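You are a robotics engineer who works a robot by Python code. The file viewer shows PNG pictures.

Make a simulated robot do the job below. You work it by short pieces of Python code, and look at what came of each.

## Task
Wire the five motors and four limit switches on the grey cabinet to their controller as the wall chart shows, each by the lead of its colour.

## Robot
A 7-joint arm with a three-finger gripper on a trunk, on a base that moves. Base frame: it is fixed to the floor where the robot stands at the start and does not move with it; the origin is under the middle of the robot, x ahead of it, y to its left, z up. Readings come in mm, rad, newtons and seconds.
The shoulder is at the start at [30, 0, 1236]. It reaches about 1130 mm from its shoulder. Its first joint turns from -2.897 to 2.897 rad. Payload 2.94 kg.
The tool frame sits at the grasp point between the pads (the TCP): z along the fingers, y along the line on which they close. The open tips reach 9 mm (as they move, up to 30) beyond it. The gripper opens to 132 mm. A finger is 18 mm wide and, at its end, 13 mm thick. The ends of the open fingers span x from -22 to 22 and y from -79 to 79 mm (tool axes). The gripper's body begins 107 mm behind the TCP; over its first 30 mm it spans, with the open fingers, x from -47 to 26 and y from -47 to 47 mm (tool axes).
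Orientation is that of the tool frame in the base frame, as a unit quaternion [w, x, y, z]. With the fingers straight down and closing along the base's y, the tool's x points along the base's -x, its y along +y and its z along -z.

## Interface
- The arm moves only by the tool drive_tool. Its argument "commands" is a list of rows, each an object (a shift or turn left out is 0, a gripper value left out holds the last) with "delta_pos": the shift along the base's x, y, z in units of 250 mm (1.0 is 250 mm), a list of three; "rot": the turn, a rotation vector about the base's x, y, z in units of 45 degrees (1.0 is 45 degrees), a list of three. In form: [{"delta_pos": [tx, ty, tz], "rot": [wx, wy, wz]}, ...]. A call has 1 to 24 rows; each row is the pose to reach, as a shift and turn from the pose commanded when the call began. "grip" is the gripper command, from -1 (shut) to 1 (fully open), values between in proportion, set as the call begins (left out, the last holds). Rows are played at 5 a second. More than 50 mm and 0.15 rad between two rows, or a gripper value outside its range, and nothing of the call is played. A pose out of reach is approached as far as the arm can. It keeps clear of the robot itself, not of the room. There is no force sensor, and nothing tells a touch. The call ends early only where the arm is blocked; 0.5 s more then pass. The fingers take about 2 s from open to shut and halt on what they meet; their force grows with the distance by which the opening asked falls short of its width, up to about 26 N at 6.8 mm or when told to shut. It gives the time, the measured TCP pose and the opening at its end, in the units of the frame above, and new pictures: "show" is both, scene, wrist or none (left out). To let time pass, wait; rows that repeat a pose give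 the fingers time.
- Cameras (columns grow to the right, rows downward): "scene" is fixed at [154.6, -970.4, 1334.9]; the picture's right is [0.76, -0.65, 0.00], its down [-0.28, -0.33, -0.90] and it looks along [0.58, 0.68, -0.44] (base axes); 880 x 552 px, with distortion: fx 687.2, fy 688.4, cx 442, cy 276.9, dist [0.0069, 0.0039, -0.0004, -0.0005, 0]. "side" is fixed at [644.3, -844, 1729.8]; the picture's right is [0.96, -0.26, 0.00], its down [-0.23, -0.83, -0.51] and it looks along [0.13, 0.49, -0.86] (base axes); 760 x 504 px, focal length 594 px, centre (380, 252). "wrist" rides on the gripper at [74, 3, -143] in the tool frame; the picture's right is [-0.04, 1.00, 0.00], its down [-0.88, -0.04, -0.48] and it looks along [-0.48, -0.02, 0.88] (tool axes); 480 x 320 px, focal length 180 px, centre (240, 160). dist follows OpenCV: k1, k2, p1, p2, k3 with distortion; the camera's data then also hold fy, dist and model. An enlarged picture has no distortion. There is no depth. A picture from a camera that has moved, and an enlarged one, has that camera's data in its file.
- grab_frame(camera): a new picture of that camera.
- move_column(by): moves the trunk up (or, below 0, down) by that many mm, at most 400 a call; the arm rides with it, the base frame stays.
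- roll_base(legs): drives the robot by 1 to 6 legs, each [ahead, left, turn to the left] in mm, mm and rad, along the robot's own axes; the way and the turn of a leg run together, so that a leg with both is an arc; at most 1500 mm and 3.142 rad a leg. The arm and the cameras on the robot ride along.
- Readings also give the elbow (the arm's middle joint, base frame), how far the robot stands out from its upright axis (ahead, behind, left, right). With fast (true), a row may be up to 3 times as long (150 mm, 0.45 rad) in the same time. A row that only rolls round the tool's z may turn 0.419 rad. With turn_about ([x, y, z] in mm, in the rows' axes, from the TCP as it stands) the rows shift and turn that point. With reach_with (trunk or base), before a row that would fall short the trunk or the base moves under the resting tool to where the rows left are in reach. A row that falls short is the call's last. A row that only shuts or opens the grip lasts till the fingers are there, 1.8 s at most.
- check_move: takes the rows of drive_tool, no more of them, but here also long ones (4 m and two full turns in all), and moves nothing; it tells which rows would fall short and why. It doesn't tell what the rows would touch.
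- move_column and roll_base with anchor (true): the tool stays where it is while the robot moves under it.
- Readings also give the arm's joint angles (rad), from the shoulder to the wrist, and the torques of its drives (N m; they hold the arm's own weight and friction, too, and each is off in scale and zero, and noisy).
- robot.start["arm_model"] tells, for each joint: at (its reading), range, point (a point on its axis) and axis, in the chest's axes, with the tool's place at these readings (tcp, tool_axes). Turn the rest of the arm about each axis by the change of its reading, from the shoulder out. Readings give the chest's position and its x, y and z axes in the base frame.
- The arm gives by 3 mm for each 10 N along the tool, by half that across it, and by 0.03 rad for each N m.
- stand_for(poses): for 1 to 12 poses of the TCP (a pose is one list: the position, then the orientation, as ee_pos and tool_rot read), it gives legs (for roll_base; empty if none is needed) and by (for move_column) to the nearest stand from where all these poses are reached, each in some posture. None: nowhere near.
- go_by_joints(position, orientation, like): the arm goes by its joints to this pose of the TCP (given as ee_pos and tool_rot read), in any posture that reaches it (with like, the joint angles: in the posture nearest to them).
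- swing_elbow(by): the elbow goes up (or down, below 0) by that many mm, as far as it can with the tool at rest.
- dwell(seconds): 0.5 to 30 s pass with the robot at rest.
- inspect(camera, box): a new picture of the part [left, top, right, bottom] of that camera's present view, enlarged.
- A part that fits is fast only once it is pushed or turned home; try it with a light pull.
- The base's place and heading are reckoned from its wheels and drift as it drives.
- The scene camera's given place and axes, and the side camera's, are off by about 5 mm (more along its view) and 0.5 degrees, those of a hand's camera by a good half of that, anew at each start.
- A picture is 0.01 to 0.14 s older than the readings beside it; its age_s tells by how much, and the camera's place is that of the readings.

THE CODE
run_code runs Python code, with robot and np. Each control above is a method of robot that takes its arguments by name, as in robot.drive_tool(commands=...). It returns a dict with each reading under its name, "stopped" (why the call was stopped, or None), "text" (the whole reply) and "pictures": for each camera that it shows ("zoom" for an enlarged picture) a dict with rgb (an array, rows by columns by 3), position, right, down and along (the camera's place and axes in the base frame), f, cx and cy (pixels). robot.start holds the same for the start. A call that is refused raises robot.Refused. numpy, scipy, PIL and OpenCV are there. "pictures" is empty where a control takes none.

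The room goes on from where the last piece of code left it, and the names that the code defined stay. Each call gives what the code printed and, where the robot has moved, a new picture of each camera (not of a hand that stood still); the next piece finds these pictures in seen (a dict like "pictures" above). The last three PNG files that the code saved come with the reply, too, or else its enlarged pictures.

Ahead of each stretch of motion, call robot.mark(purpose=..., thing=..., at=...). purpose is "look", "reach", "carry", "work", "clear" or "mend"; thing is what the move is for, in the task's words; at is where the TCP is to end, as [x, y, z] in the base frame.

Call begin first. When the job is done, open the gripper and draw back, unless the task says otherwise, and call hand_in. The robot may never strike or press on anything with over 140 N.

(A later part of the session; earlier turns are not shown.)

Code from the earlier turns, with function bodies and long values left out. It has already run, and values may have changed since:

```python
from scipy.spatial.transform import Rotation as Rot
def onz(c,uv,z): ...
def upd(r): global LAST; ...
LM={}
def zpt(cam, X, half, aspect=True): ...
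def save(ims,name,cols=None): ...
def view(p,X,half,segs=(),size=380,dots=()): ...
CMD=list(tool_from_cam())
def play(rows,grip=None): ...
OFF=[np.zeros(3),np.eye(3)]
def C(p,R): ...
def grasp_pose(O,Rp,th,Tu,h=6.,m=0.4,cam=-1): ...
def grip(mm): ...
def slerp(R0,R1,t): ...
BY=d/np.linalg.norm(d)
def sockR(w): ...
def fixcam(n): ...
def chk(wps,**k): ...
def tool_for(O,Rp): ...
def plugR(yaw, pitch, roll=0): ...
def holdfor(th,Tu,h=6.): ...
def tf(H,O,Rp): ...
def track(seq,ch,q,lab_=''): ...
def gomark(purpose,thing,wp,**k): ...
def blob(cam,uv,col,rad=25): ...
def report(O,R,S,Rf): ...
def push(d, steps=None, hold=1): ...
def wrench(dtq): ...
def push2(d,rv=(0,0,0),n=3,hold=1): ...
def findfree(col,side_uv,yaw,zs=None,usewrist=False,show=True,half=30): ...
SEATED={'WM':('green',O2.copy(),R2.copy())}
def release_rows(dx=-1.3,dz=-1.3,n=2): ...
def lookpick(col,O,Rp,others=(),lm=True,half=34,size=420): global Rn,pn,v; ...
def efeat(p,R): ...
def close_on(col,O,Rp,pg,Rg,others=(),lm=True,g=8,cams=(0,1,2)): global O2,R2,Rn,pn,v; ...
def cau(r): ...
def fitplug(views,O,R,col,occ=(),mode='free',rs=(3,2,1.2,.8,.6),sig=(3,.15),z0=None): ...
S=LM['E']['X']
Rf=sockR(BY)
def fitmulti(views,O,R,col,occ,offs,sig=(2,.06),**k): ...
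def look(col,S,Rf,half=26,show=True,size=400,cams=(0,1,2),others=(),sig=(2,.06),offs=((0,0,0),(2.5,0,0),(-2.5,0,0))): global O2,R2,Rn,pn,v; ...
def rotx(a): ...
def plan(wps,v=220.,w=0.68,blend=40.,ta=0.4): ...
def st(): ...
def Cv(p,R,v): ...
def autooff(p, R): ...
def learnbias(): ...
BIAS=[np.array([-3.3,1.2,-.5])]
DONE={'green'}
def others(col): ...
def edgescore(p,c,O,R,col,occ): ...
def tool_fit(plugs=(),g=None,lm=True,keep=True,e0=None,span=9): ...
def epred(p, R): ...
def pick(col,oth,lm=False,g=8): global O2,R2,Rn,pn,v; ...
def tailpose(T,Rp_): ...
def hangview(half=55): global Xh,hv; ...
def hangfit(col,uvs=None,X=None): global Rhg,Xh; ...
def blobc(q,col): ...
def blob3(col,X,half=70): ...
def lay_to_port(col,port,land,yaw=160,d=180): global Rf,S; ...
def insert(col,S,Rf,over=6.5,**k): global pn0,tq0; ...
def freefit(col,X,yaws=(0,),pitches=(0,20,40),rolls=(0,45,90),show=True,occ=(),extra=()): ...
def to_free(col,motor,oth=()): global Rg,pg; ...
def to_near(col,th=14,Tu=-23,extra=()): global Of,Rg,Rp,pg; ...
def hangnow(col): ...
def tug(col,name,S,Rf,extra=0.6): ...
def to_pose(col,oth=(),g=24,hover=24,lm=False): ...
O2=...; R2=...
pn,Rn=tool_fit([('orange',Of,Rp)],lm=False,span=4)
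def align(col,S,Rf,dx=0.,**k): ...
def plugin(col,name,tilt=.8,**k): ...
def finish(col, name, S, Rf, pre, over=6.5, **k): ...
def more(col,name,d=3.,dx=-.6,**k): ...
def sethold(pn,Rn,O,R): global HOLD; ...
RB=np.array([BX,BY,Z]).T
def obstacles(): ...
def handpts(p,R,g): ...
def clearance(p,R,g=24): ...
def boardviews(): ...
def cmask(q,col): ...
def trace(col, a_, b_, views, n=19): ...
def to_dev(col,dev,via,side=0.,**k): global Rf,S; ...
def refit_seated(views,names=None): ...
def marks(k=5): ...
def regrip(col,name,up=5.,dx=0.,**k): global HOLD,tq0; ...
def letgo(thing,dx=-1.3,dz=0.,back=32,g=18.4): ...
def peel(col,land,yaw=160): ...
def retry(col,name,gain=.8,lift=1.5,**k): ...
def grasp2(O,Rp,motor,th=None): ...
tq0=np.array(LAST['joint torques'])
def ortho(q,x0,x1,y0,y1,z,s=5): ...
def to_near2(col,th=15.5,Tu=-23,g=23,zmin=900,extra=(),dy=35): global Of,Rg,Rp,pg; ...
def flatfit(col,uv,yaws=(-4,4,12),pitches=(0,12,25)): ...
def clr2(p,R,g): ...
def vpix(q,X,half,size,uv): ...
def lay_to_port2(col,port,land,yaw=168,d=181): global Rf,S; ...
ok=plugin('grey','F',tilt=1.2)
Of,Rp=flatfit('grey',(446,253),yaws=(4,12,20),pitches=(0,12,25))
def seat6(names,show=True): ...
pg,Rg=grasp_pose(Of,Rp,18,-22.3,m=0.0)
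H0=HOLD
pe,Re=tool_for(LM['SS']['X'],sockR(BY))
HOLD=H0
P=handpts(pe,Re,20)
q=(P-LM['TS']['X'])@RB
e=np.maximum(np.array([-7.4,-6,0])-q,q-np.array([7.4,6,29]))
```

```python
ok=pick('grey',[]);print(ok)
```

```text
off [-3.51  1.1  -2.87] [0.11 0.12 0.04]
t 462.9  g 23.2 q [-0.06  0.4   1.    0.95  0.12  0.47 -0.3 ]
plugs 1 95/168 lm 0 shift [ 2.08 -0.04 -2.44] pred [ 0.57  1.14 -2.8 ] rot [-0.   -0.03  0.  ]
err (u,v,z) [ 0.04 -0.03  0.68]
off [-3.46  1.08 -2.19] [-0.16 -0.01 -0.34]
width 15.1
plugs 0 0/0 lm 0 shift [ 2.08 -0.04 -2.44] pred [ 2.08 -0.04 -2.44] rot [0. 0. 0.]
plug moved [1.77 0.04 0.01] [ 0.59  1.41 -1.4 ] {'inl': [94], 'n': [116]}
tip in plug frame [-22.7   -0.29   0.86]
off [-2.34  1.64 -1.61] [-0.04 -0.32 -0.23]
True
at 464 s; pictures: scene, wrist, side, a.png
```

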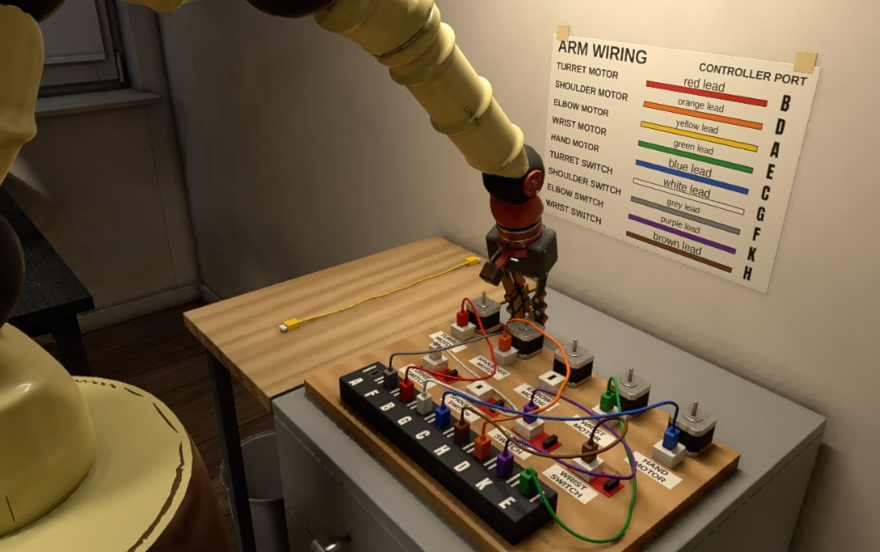

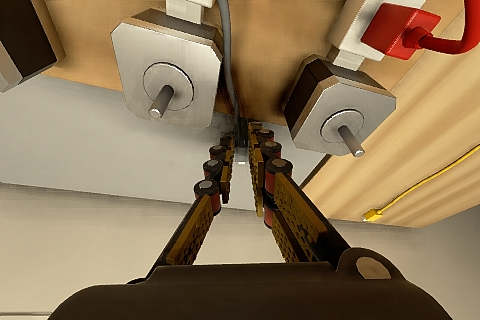

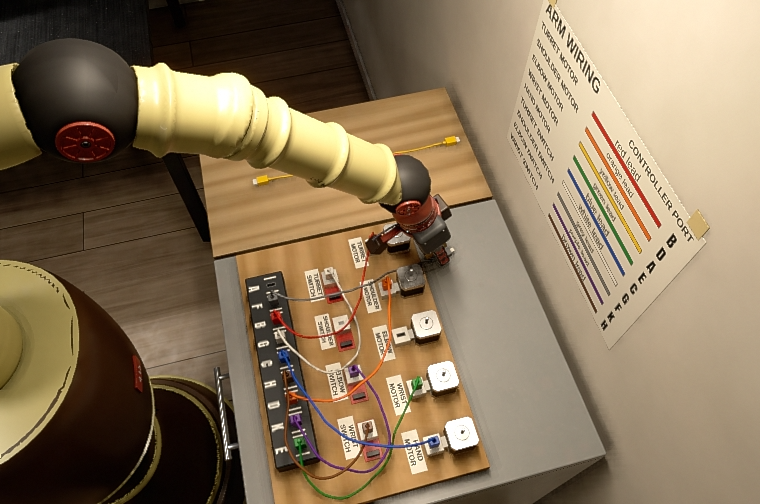

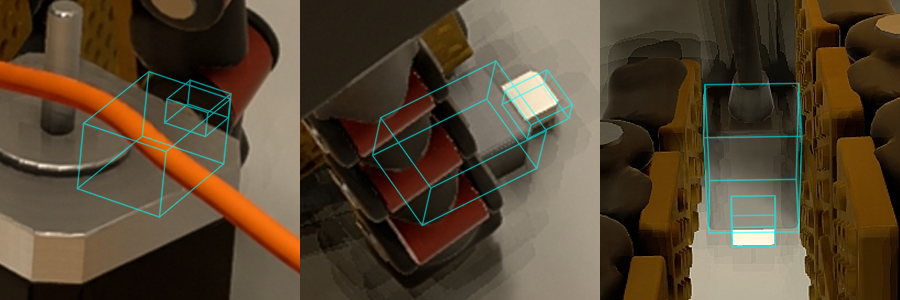

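```python
def to_dev2(col,dev,via,last,**k):
    global S,Rf
    S=LM[dev]['X'];Rf=sockR(BY);R0_=R2.copy();t0=O2-29*R2[:,0]
    wp=[Cv(*tailpose(t0+[-1,0,40],R0_),80)]
    OFF[0]=BIAS[0]+epred(*tool_for(S,Rf))+[-1,0,0];OFF[1]=np.eye(3)
    wp+=[C(*tailpose(p,slerp(R0_,Rf,f))) for p,f in via]
    wp+=[Cv(*tool_for(S+np.array(d,float),Rf),v_) for d,v_ in last]
    gomark('carry',col+' lead',wp,v=160,blend=24)
    look(col,S,Rf,half=36,sig=(3,.08),offs=((0,0,0),(2,0,-1),(-2,0,1)),**k)
to_dev2('grey','SS',[((886,-352,905),.04),((805,-395,1030),.5),((700,-450,1025),.95)],[((-1,20,72),110),((0,15,38),70),((0,0,24),45)],others=[SEATED[n] for n in ('ES','B','SM')])
```

```text
t 471.4  g 15.1 q [-0.44  0.54  0.9   1.19 -1.01  1.47 -0.46]
plugs 3 299/503 lm 8 shift [ 0.69  3.66 -2.32] pred [ 0.7   3.66 -2.02] rot [ 0.05  0.04 -0.11]
in-hand change [ 0.51 -0.2  -0.44] [-0.31 -2.02 -1.1 ] {'inl': [124, 61, 112], 'n': [153, 128, 128]} tip [-23.15  -0.09   2.12]
nose tip off [ 0.47 -0.1  15.82] front face [ 0.3  -0.41 23.81] rot [ 2.23 -1.2   0.44]
at 471 s; pictures: scene, wrist, side, a.png
```

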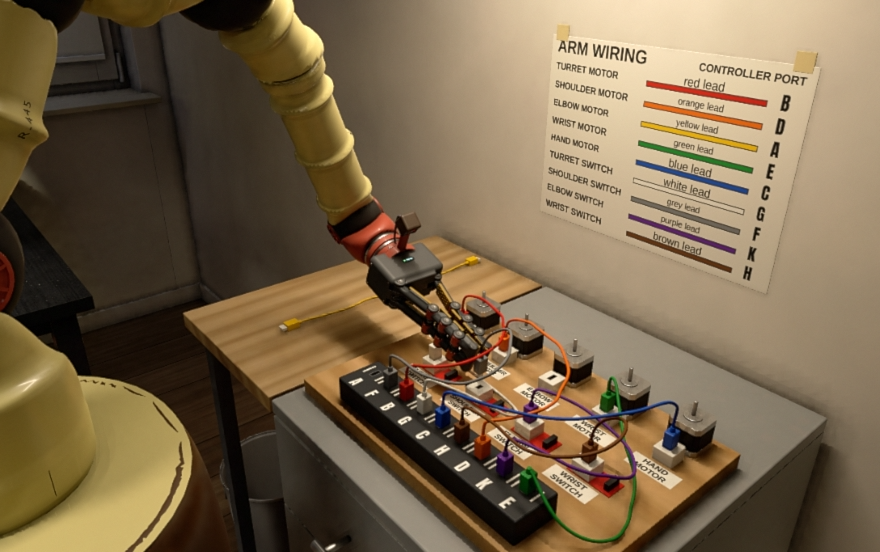

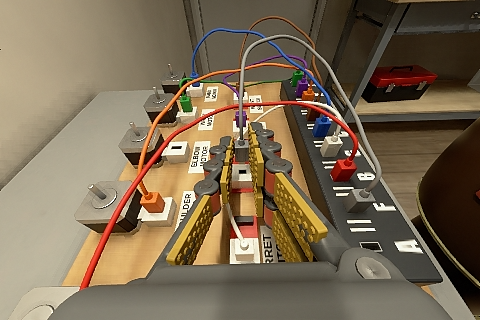

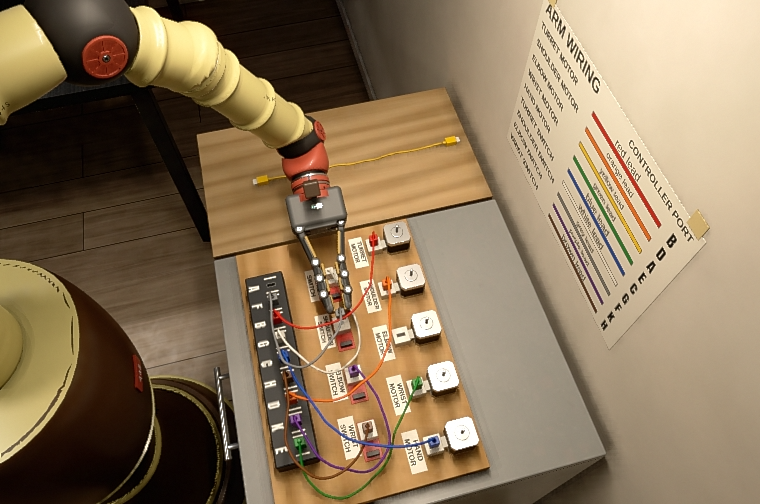

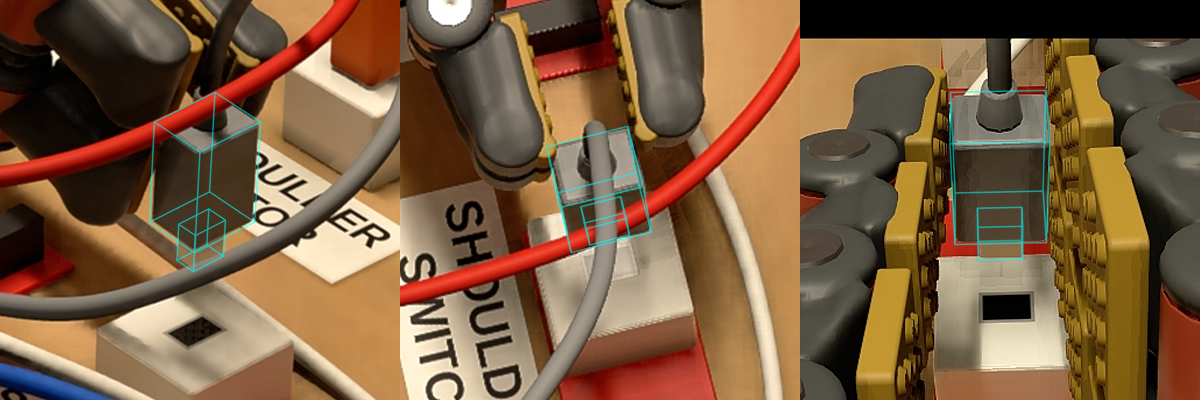

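```python
k=dict(others=[SEATED[n] for n in ('ES','B','SM')])
ok=plugin('grey','SS',tilt=1.0,**k);print(ok)
```

```text
off [-3.49  4.76 -2.04] [ 0.23 -0.05  0.13]
t 472.8  g 15.1 q [-0.44  0.59  0.9   1.16 -1.01  1.49 -0.44]
plugs 3 308/527 lm 11 shift [ 1.3   4.4  -2.98] pred [ 0.69  3.66 -2.31] rot [ 0.12  0.09 -0.12]
in-hand change [-0.05  0.05  0.02] [-0.33  0.08 -1.12] {'inl': [125, 85, 109], 'n': [152, 128, 126]} tip [-23.11  -0.1    2.07]
nose tip off [-1.1  -0.03  1.66] front face [-1.24 -0.14  9.66] rot [-0.25 -1.03  0.08]
plugs 3 309/530 lm 11 shift [-0.14  3.93 -2.14] pred [ 0.69  3.66 -2.31] rot [ 0.08  0.05 -0.1 ]
in-hand change [0.12 0.07 0.19] [-0.5  -0.59 -1.28] {'inl': [97, 87, 71], 'n': [132, 132, 107]} tip [-23.2   -0.18   2.12]
nose tip off [-0.39 -0.16 -1.54] front face [-0.56 -0.31  6.46] rot [ 1.07 -1.22  0.29]
force [-0.13 -1.89  4.65]
plugs 3 306/532 lm 12 shift [ 1.36  2.83 -2.47] pred [ 0.01  3.88 -2.17] rot [ 0.07  0.06 -0.05]
in-hand change [-0.28  0.39 -0.25] [-0.87  0.6  -0.48] {'inl': [94, 60, 78], 'n': [122, 133, 109]} tip [-22.85  -0.18   2.08]
nose tip off [ 0.42  0.08 -8.26] front face [ 0.31  0.06 -0.26] rot [ 0.2  -0.74  0.5 ]
force [-3.79  0.77 15.89] hand moved [  1.8    0.42 -10.18]
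plugs 0 0/0 lm 13 shift [ 0.81  3.9  -2.9 ] pred [ 0.01  3.88 -2.17] rot [-0.05  0.12 -0.11]
in-hand change [-0.53  0.39 -0.16] [-0.51  0.43 -0.48] {'inl': [97, 51, 88], 'n': [119, 130, 106]} tip [-22.59  -0.17   2.06]
nose tip off [ 0.4   0.08 -8.19] front face [ 0.39  0.   -0.19] rot [ 0.55 -0.06  0.32]
pull [-3.08  2.12  0.6 ]
True
at 475 s; pictures: scene, wrist, side, a.png
```

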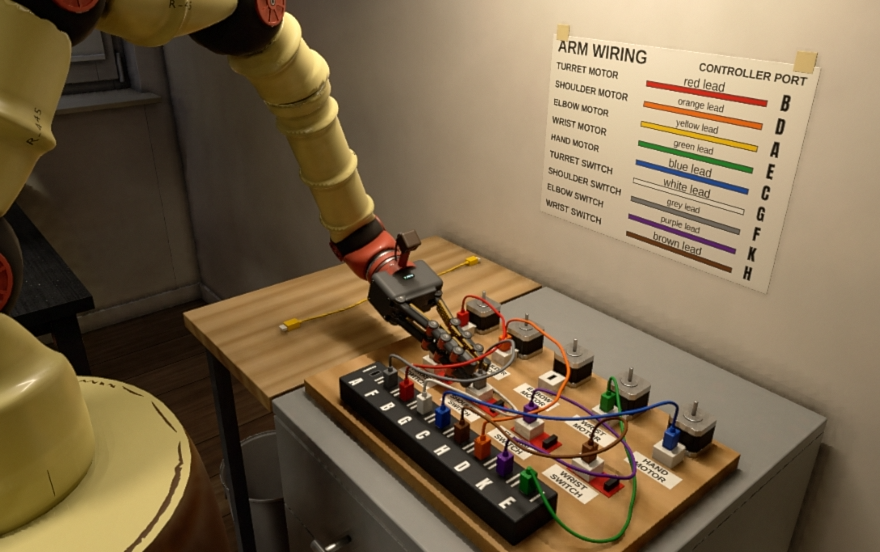

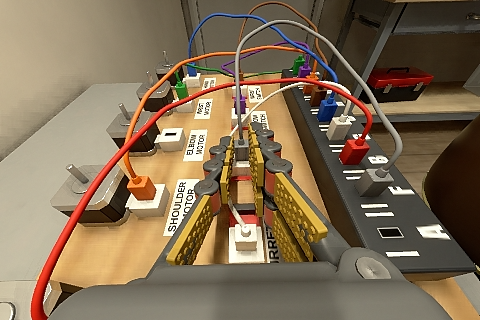

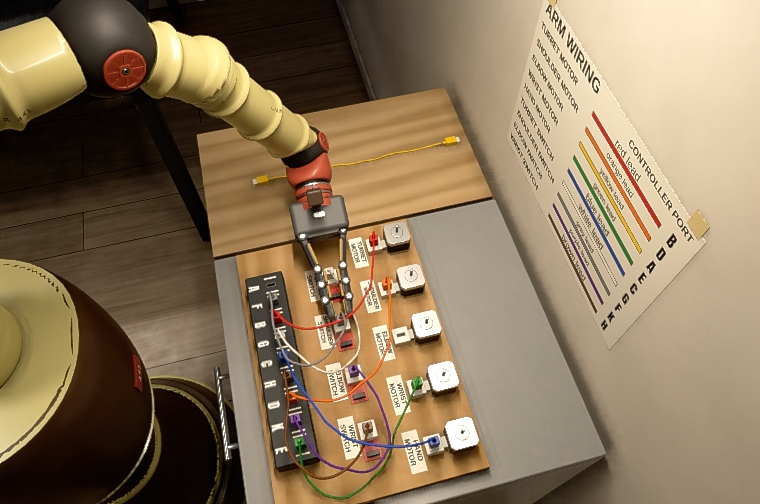

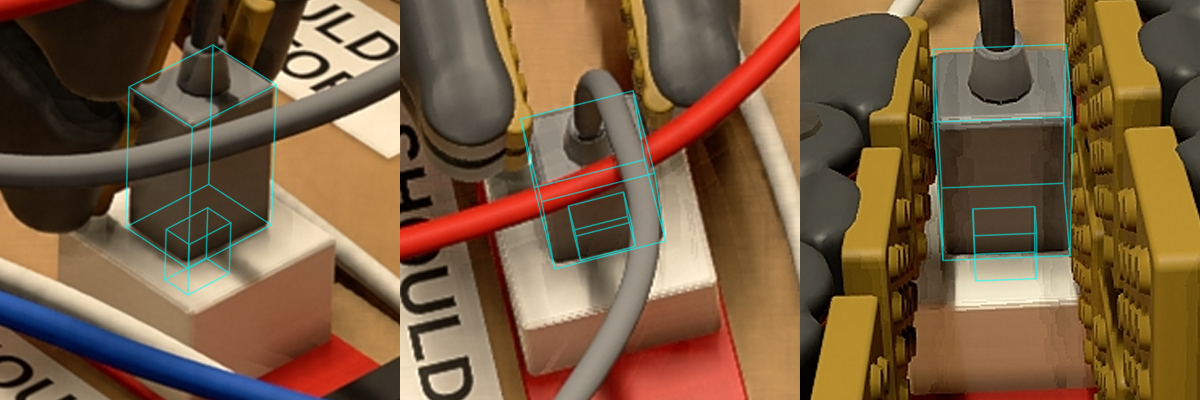

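```python
letgo('grey lead',dx=0,g=20,back=32);DONE.add('grey')
to_near2('yellow',g=23.2,zmin=918,dy=30)
```

```text
t 482.2  g 23.3 q [-0.54  0.51  0.64  1.3   0.18  0.94 -2.71]
plugs 1 175/179 lm 0 shift [ 1.76  1.96 -2.01] pred [ 3.09  2.91 -2.08] rot [-0.01  0.02  0.01]
err (u,v,z) [ 2.63 -0.34 -0.63]
at 482 s; pictures: scene, wrist, side, a.png
```

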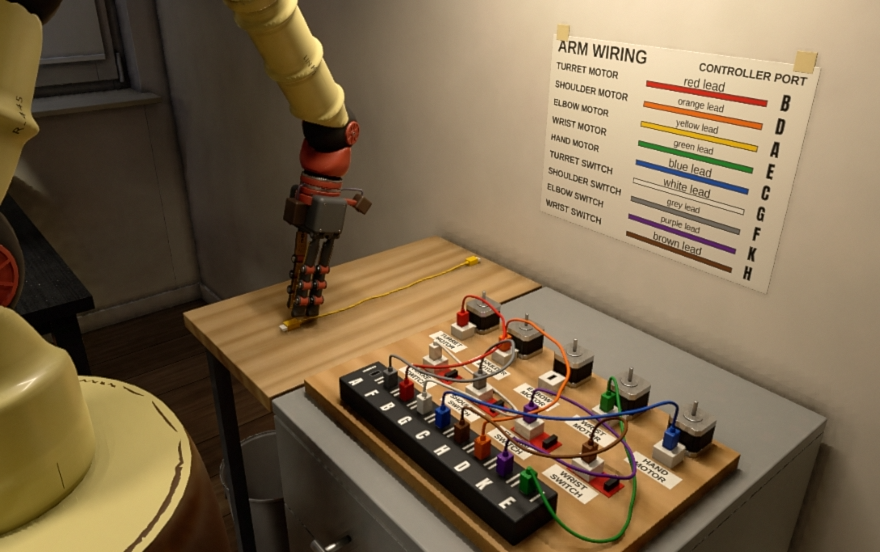

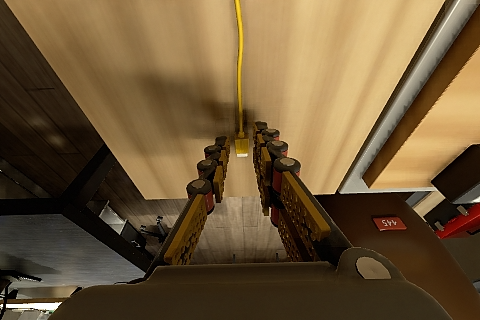

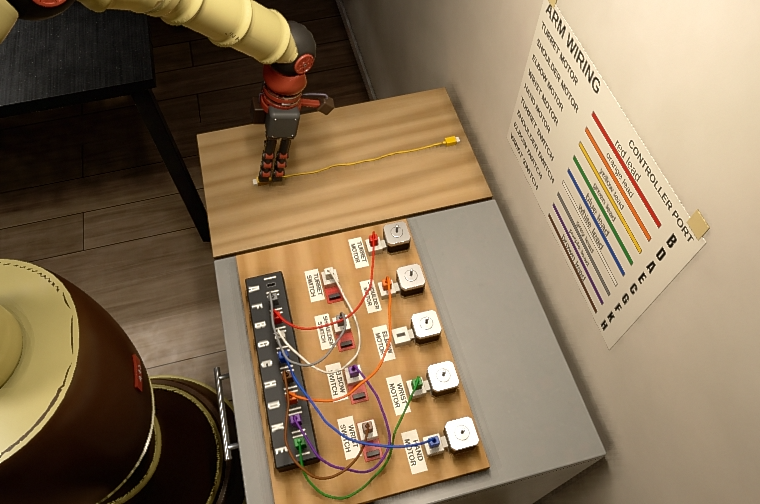

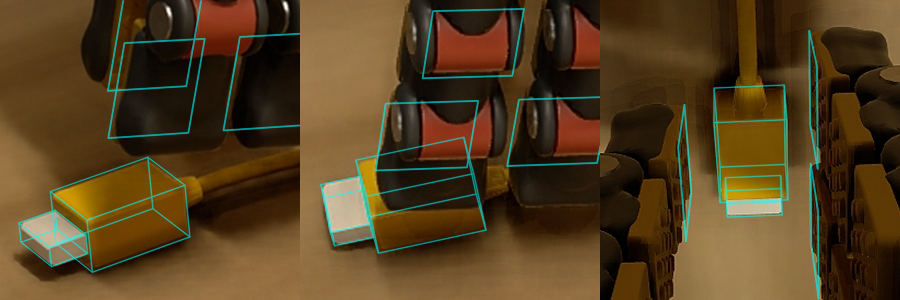

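```python
if pick('yellow',[]): peel('yellow',(960,-358),yaw=168)
```

```text
off [-2.82  4.49 -3.19] [-0.03  0.3  -0.01]
t 483.5  g 23.3 q [-0.54  0.53  0.65  1.3   0.18  0.91 -2.72]
plugs 1 175/179 lm 0 shift [ 3.48  3.51 -3.04] pred [ 1.76  1.96 -2.01] rot [ 0.   -0.03 -0.  ]
err (u,v,z) [0.14 1.16 1.  ]
off [-2.97  3.33 -2.19] [-0.08  0.61 -0.06]
width 15.4
plugs 0 0/0 lm 0 shift [ 3.48  3.51 -3.04] pred [ 3.48  3.51 -3.04] rot [0. 0. 0.]
plug moved [-2.8  -0.93 -0.01] [ 0.33  0.89 -1.34] {'inl': [160], 'n': [166]}
tip in plug frame [-22.25  -0.12  -0.98]
off [-1.17  3.87 -2.63] [-0.16  0.08 -0.01]
t 489.1  g 15.4 q [-0.51  0.53  0.27  0.87 -0.4   1.07 -2.31]
t 492.3  g 15.4 q [-0.13  0.3   0.36  1.14 -0.21  0.87 -2.71]
at 492 s; pictures: scene, wrist, side, a.png
```

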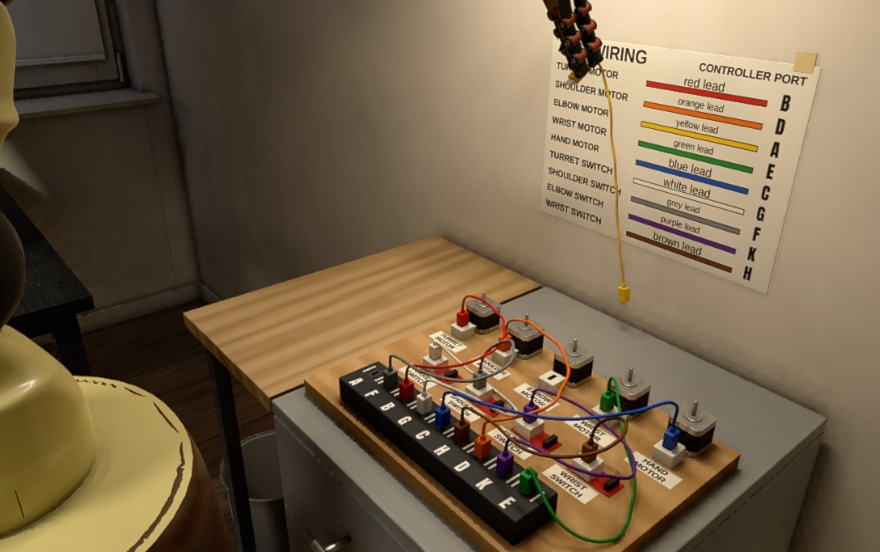

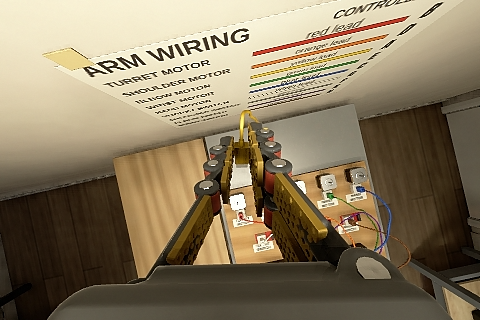

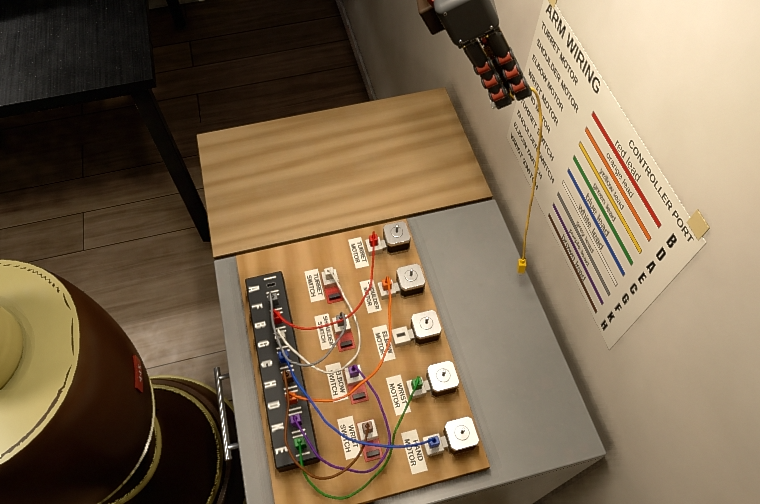

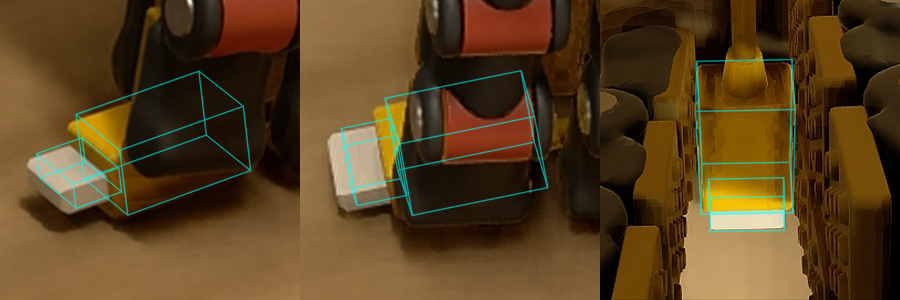

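```python
bv=boardviews()
RED=trace('red','B','TM',bv);ORG=trace('orange','D','SM',bv)
hangnow('yellow')
```

```text
red (587,-417,860) (588,-422,878) (597,-438,882) (609,-453,885) (625,-466,885) (645,-471,885) (666,-471,885) (687,-470,885) (704,-465,891) (719,-450,891) (734,-435,891) (747,-419,891) (753,-400,891) (759,-382,891) (765,-364,888) (767,-345,885) (768,-328,874) (771,-321,858) (780,-309,845)
orange (584,-554,860) (592,-559,874) (607,-571,879) (624,-580,882) (642,-585,885) (663,-585,885) (682,-580,885) (700,-571,885) (716,-558,885) (731,-543,885) (743,-528,885) (750,-510,888) (756,-492,888) (760,-472,888) (765,-453,888) (768,-435,885) (768,-418,874) (769,-411,856) (778,-400,845)
blob [1002.   -381.86  835.27] 0.0
score 0.81 front [1001.29 -382.47  824.55] u [-0.04 -0.04 -1.  ] flat-face azimuth [(0.81, 167), (0.81, 167), (0.81, 167), (0.81, 167), (0.53, 62)]
offset from held tail [  45.45  -23.18 -363.24]
at 498 s; pictures: a.png
```

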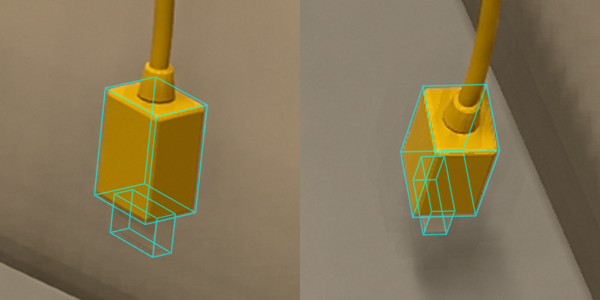

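```python
lay_to_port2('yellow','A',(1000,-357))
```

```text
t 503.6  g 15.4 q [-0.68  0.47  0.99  1.23 -0.83  1.59 -0.35]
plugs 0 0/0 lm 17 shift [ 1.27  3.92 -2.21] pred [ 0.37  4.12 -1.25] rot [ 0.01  0.18 -0.14]
in-hand change [ 1.78  0.   -0.12] [ 0.07 -4.35 -0.57] {'inl': [145, 90, 142], 'n': [152, 121, 156]} tip [-24.03   0.06   0.97]
nose tip off [-0.27 -0.53 11.72] front face [-0.36 -1.16 19.7 ] rot [ 4.49 -0.58 -0.2 ]
at 504 s; pictures: scene, wrist, side, a.png
```

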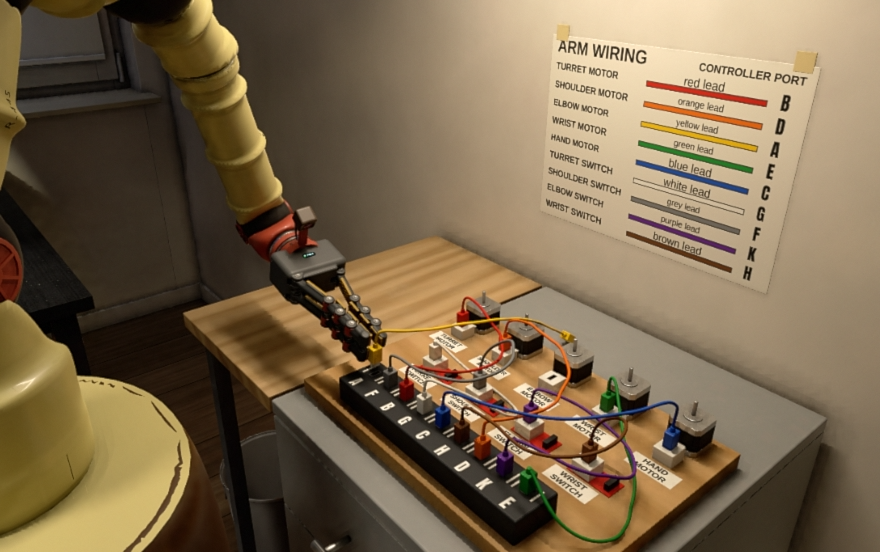

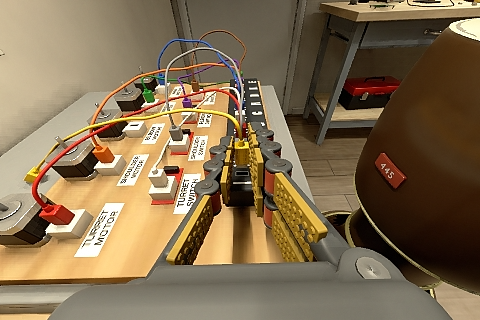

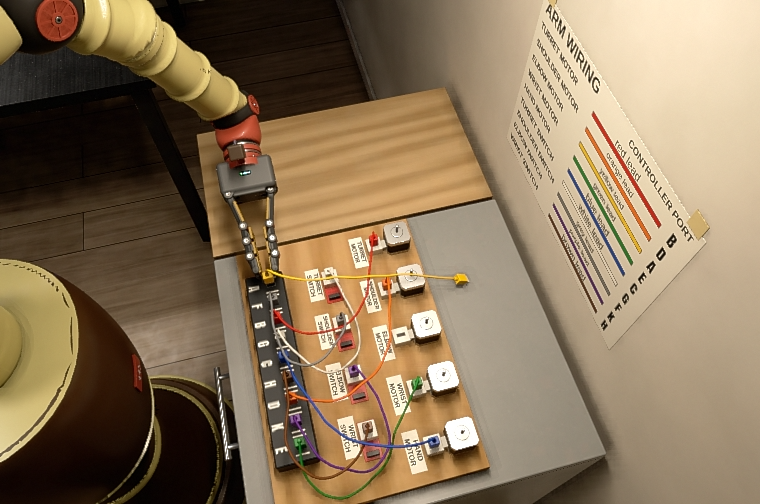

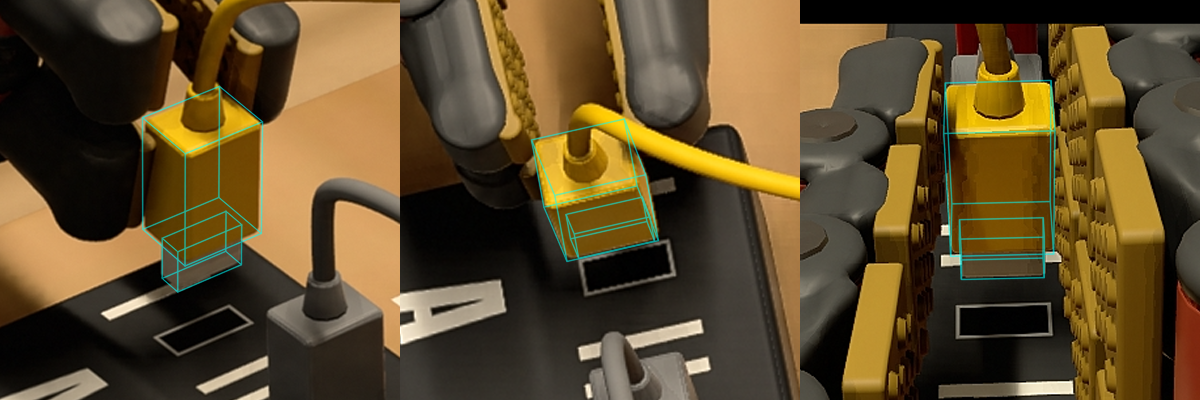

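```python
ok=plugin('yellow','A',tilt=1.2);print(ok)
```

```text
off [-4.34  4.36 -2.08] [ 0.15  0.08 -0.13]
t 504.9  g 15.4 q [-0.69  0.55  0.98  1.19 -0.84  1.63 -0.33]
plugs 0 0/0 lm 20 shift [-0.07  4.28 -3.41] pred [ 1.08  3.99 -1.94] rot [ 0.02  0.33 -0.19]
in-hand change [-0.19  0.06 -0.22] [ 1.28  0.43 -1.18] {'inl': [151, 142, 116], 'n': [155, 146, 161]} tip [-23.84  -0.13   1.01]
nose tip off [1.12 0.36 0.91] front face [0.97 0.27 8.91] rot [-0.53 -1.05 -1.14]
plugs 0 0/0 lm 20 shift [-0.07  4.28 -3.41] pred [ 1.08  3.99 -1.94] rot [ 0.02  0.33 -0.19]
in-hand change [-0.15 -0.12 -0.33] [ 0.55  0.38 -1.38] {'inl': [151, 144, 112], 'n': [157, 146, 155]} tip [-23.89  -0.06   1.14]
nose tip off [1.15 0.44 0.87] front face [0.96 0.33 8.86] rot [ 0.79 -1.31 -0.37]
CHECK
False
at 505 s; pictures: scene, wrist, side, a.png
```

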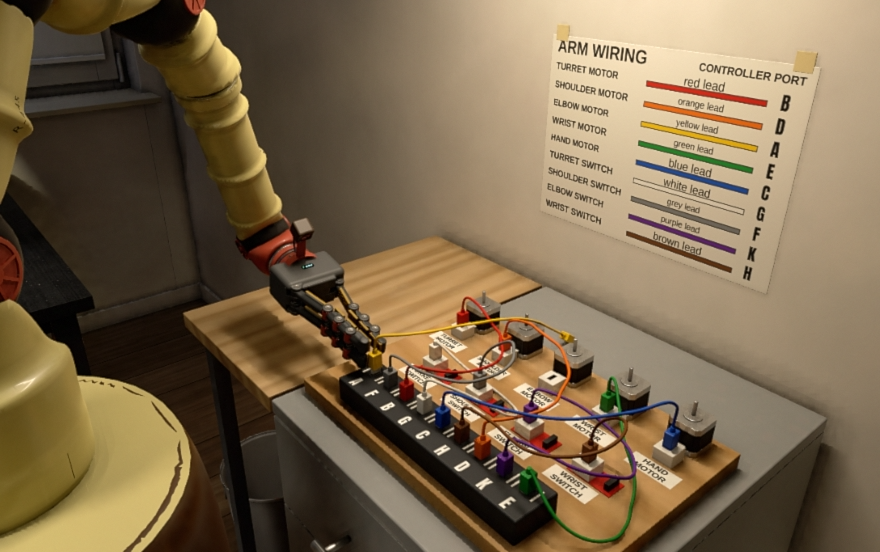

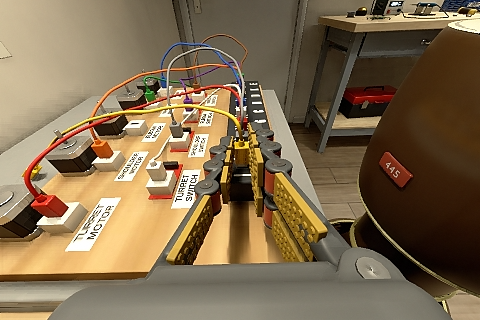

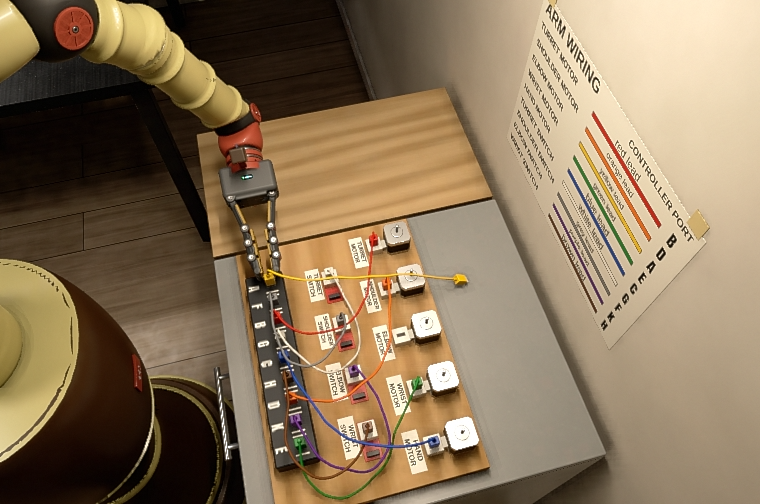

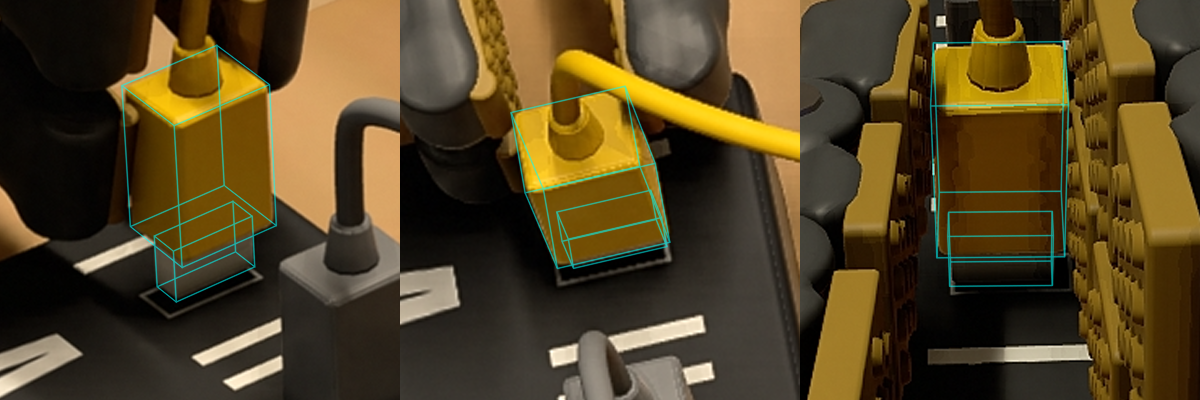

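```python
ok=insert('yellow',S,Rf,over=6.0) and tug('yellow','A',S,Rf,0.8);print(ok)
```

```text
plugs 0 0/0 lm 20 shift [ 1.78  4.36 -2.24] pred [ 1.05  4.01 -1.89] rot [ 0.04  0.16 -0.13]
in-hand change [-0.01  0.19  0.1 ] [ 0.81 -0.23 -1.12] {'inl': [129, 141, 115], 'n': [156, 146, 140]} tip [-23.88  -0.15   1.14]
nose tip off [-1.21  0.02 -0.73] front face [-1.39 -0.06  7.26] rot [ 0.62 -1.33 -0.8 ]
force [0.61 0.44 5.99]
plugs 0 0/0 lm 20 shift [ 1.78  4.36 -2.24] pred [ 1.05  4.01 -1.89] rot [ 0.04  0.16 -0.13]
in-hand change [-0.01  0.2   0.09] [ 0.85 -0.17 -1.11] {'inl': [129, 142, 112], 'n': [156, 146, 140]} tip [-23.88  -0.15   1.12]
nose tip off [-1.21 -0.   -0.73] front face [-1.4  -0.08  7.27] rot [ 0.55 -1.32 -0.84]
NOT ENTERED
False
at 507 s; pictures: scene, wrist, side, a.png
```

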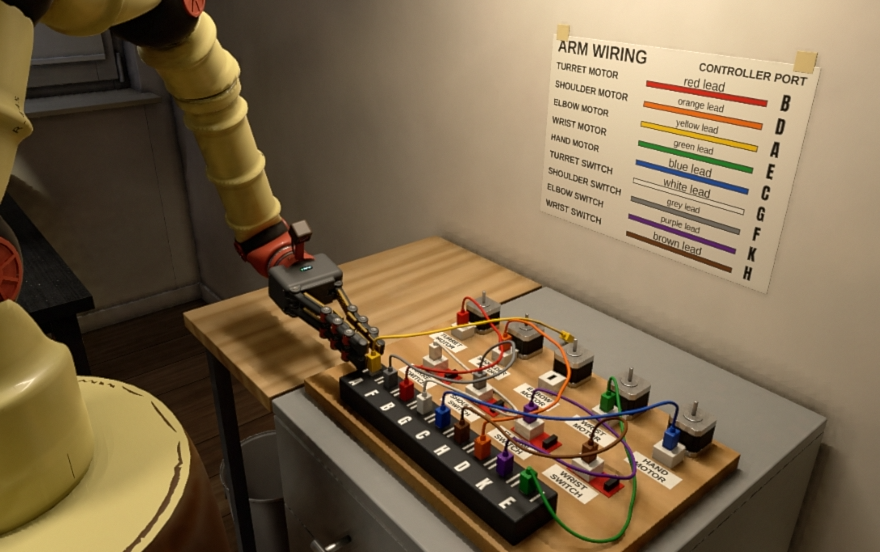

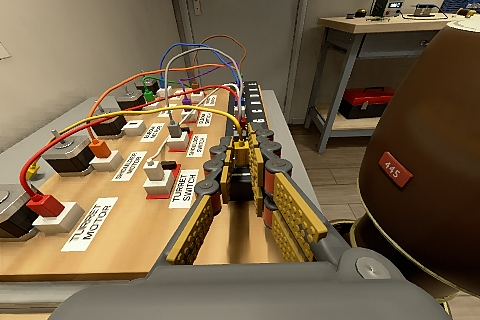

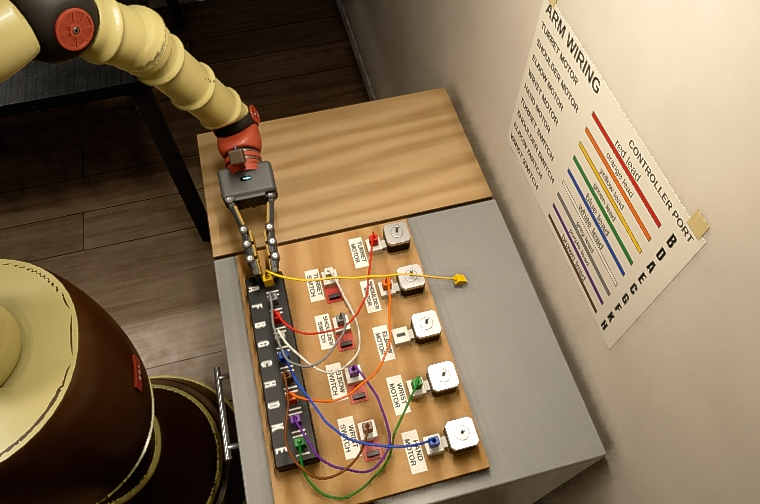

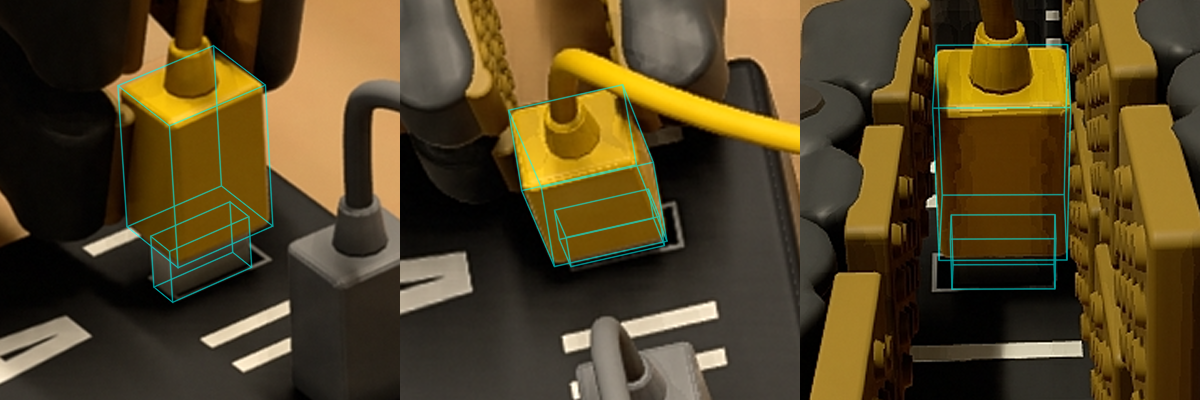

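```python
ok=retry('yellow','A',gain=.8,lift=1.8);print(ok)
```

```text
plugs 0 0/0 lm 20 shift [-0.14  3.95 -2.41] pred [ 1.06  4.01 -1.89] rot [-0.04  0.2  -0.16]
in-hand change [ 0.07  0.14 -0.08] [ 0.91  0.66 -1.11] {'inl': [118, 123, 108], 'n': [126, 123, 131]} tip [-23.97  -0.09   0.94]
nose tip off [-0.14 -0.32 -1.71] front face [-0.32 -0.31  6.29] rot [-0.06 -1.27 -0.92]
force [0.65 0.95 5.12]
plugs 0 0/0 lm 19 shift [-0.35  4.58 -3.57] pred [ 0.1   3.97 -2.29] rot [-0.03  0.38 -0.14]
in-hand change [-0.23  0.13 -0.18] [ 0.24  0.96 -1.03] {'inl': [108, 122, 89], 'n': [109, 123, 121]} tip [-23.68  -0.06   0.93]
nose tip off [ 0.29 -0.44 -7.95] front face [ 0.14 -0.36  0.04] rot [-0.52 -1.04 -0.38]
force [-2.85  2.33 19.81]
plugs 0 0/0 lm 19 shift [ 1.75  4.68 -2.72] pred [ 0.15  3.98 -2.26] rot [ 0.04  0.2  -0.13]
in-hand change [-0.29  0.25 -0.25] [ 0.53  1.03 -0.81] {'inl': [105, 122, 105], 'n': [109, 123, 126]} tip [-23.62  -0.09   0.97]
nose tip off [ 0.32 -0.37 -7.72] front face [ 0.19 -0.4   0.28] rot [ 0.25 -0.96 -0.84]
pull [-0.91  1.68 -7.07]
True
at 510 s; pictures: scene, wrist, side, a.png
```

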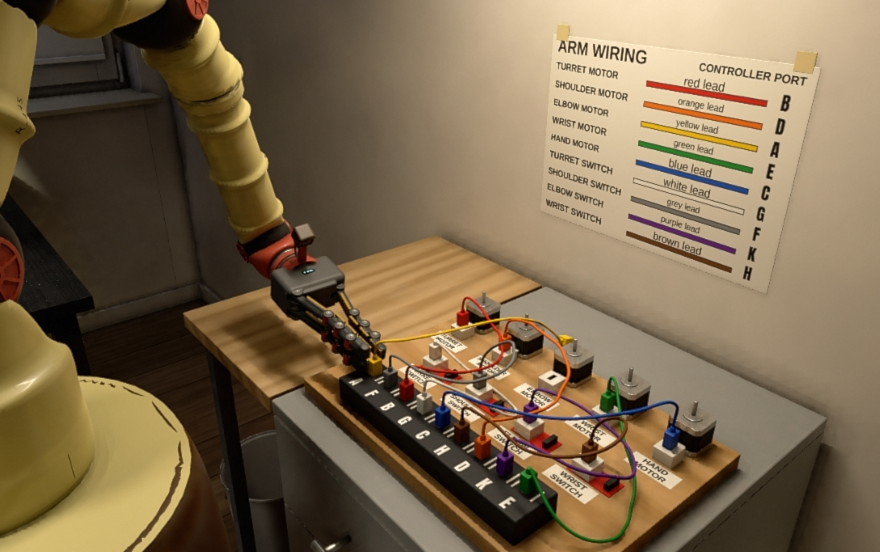

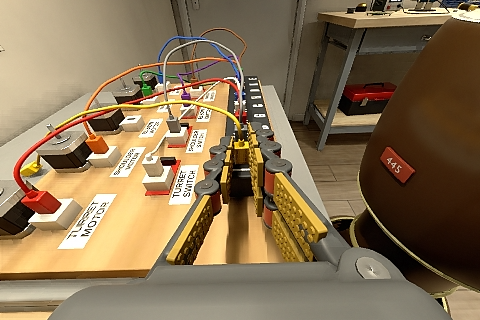

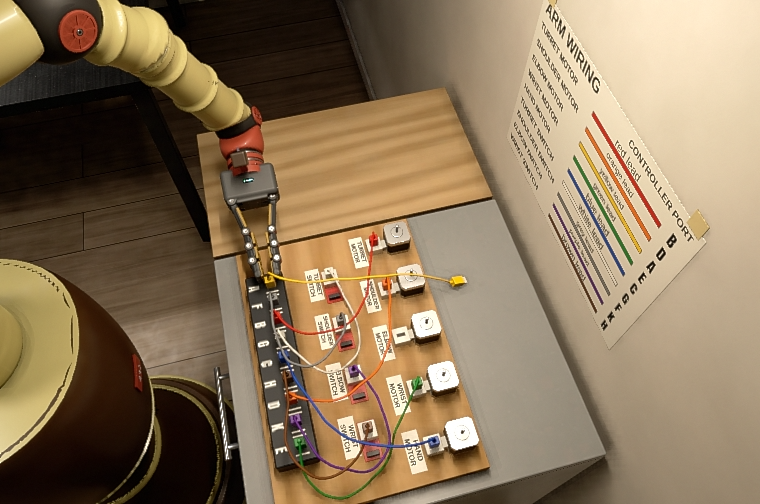

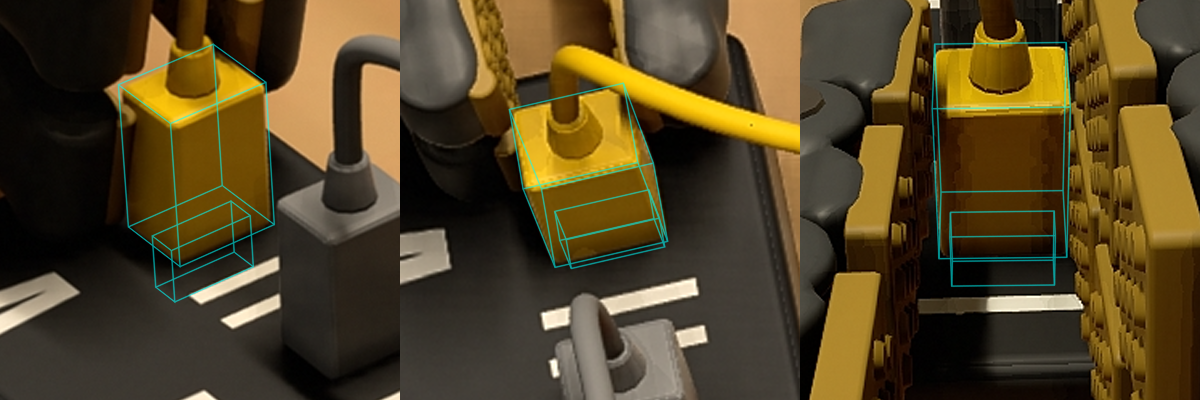

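```python
robot.mark(purpose='work',thing='yellow lead',at=[float(a) for a in pn])
p0,R0=CMD;play([(p0-[0,0,d],R0) for d in (4,7.5,8.5,8.5,5,2.8)])
look('yellow',S,Rf,offs=[(0,0,0)],show=False);print('force',wrench(np.array(LAST['joint torques'])-tq0));SEATED['A']=('yellow',O2.copy(),R2.copy())
Xq=blob3('yellow',onz(fixcam('side'),(458,282),788),20)
Of,Rp=freefit('yellow',Xq,yaws=(-8,4),pitches=(10,25,40),rolls=(0,30,-30))
print(Rot.from_matrix(Rp).as_euler('ZYX',degrees=True))
```

```text
plugs 0 0/0 lm 20 shift [ 0.88  4.22 -2.33] pred [ 0.1   3.97 -2.28] rot [-0.04  0.17 -0.13]
in-hand change [-0.21  0.24 -0.22] [ 0.61  1.11 -0.82] {'inl': [106, 123, 91], 'n': [109, 123, 125]} tip [-23.7   -0.07   0.91]
nose tip off [ 0.38 -0.39 -7.9 ] front face [ 0.23 -0.3   0.09] rot [-0.64 -1.05 -0.82]
force [1.06 0.21 2.78]
blob [ 907.24 -407.99  785.17] 0.4
0.79 [ 918.19 -406.96  780.29] [ 4.19 21.48 -0.55] {'inl': [98, 173], 'n': [158, 186]}
0.79 [ 918.18 -406.97  780.3 ] [ 4.2  21.5  -0.65] {'inl': [98, 173], 'n': [158, 186]}
0.79 [ 918.19 -406.96  780.29] [ 4.2  21.49 -0.68] {'inl': [98, 173], 'n': [158, 186]}
lowest corner 774.7
[ 4.19 21.48 -0.55]
at 511 s; pictures: scene, wrist, side, b.png
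```

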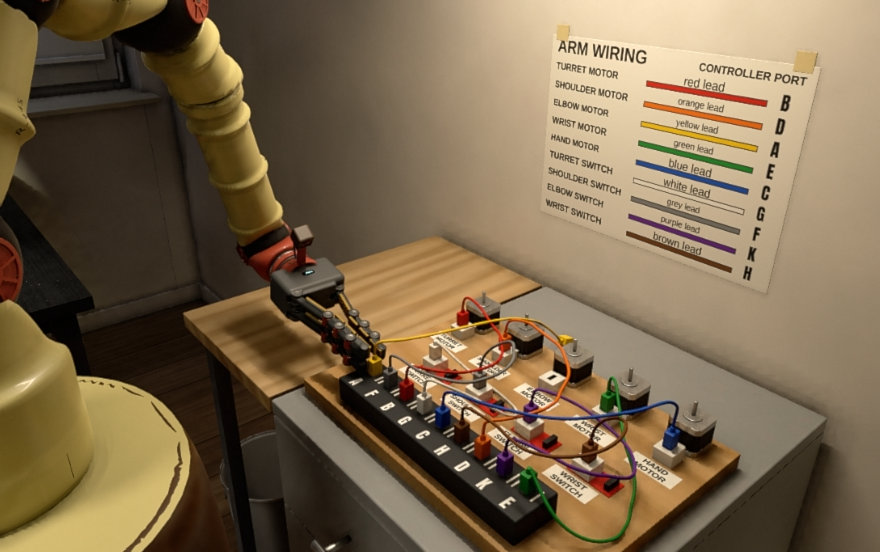

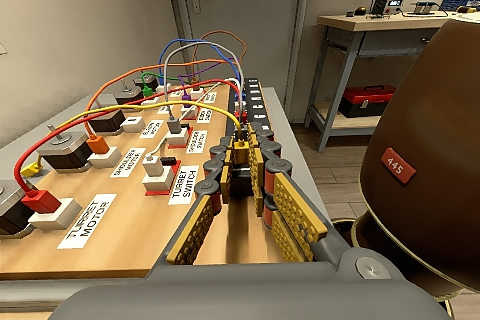

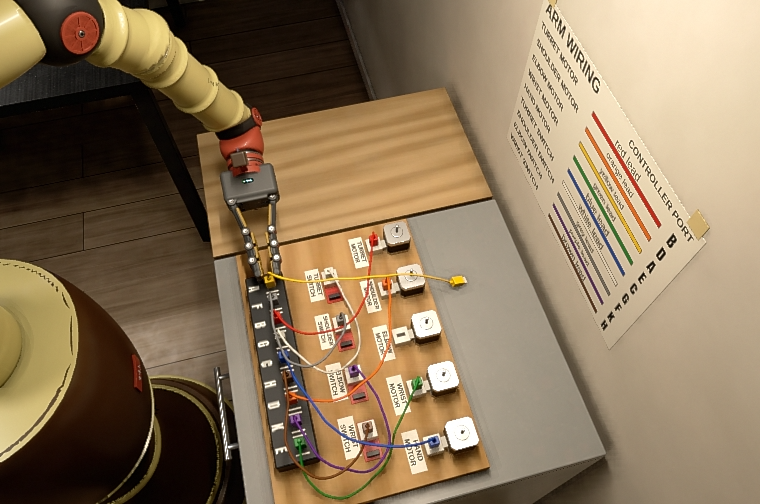

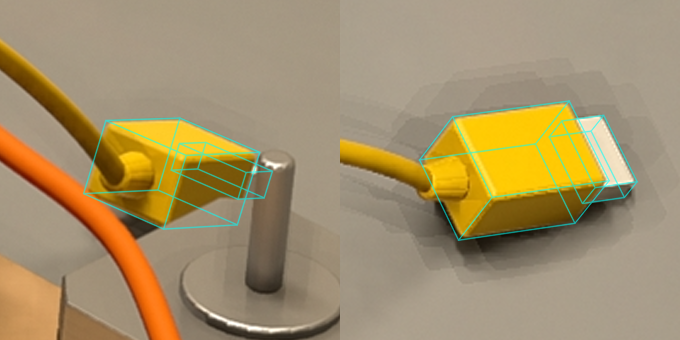

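```python
pg,Rg=grasp2(Of,Rp,True);print(clr2(pg,Rg,24))
letgo('yellow lead',dx=0,dz=0,g=20)
to_pose('yellow')
```

```text
pitch 21 theta 45 T -15.5 2 clearance 9.6
[(9.6, 2, array([ 851., -382.,  843.]), array([ 25.,  29., -41.])), (15.4, 10, array([ 868., -382.,  805.]), array([25., 29.,  1.])), (26.6, 3, array([ 851., -395.,  846.]), array([ 25.,  16., -45.]))]
t 518.5  g 24.1 q [ 0.    0.3   1.02  1.08  0.08  0.34 -0.15]
plugs 1 140/144 lm 0 shift [-0.17  0.93 -2.92] pred [ 1.52  0.97 -2.64] rot [-0.    0.02 -0.  ]
err (u,v,w) [-1.45 -0.5  -1.24]
at 518 s; pictures: scene, wrist, side, a.png
```

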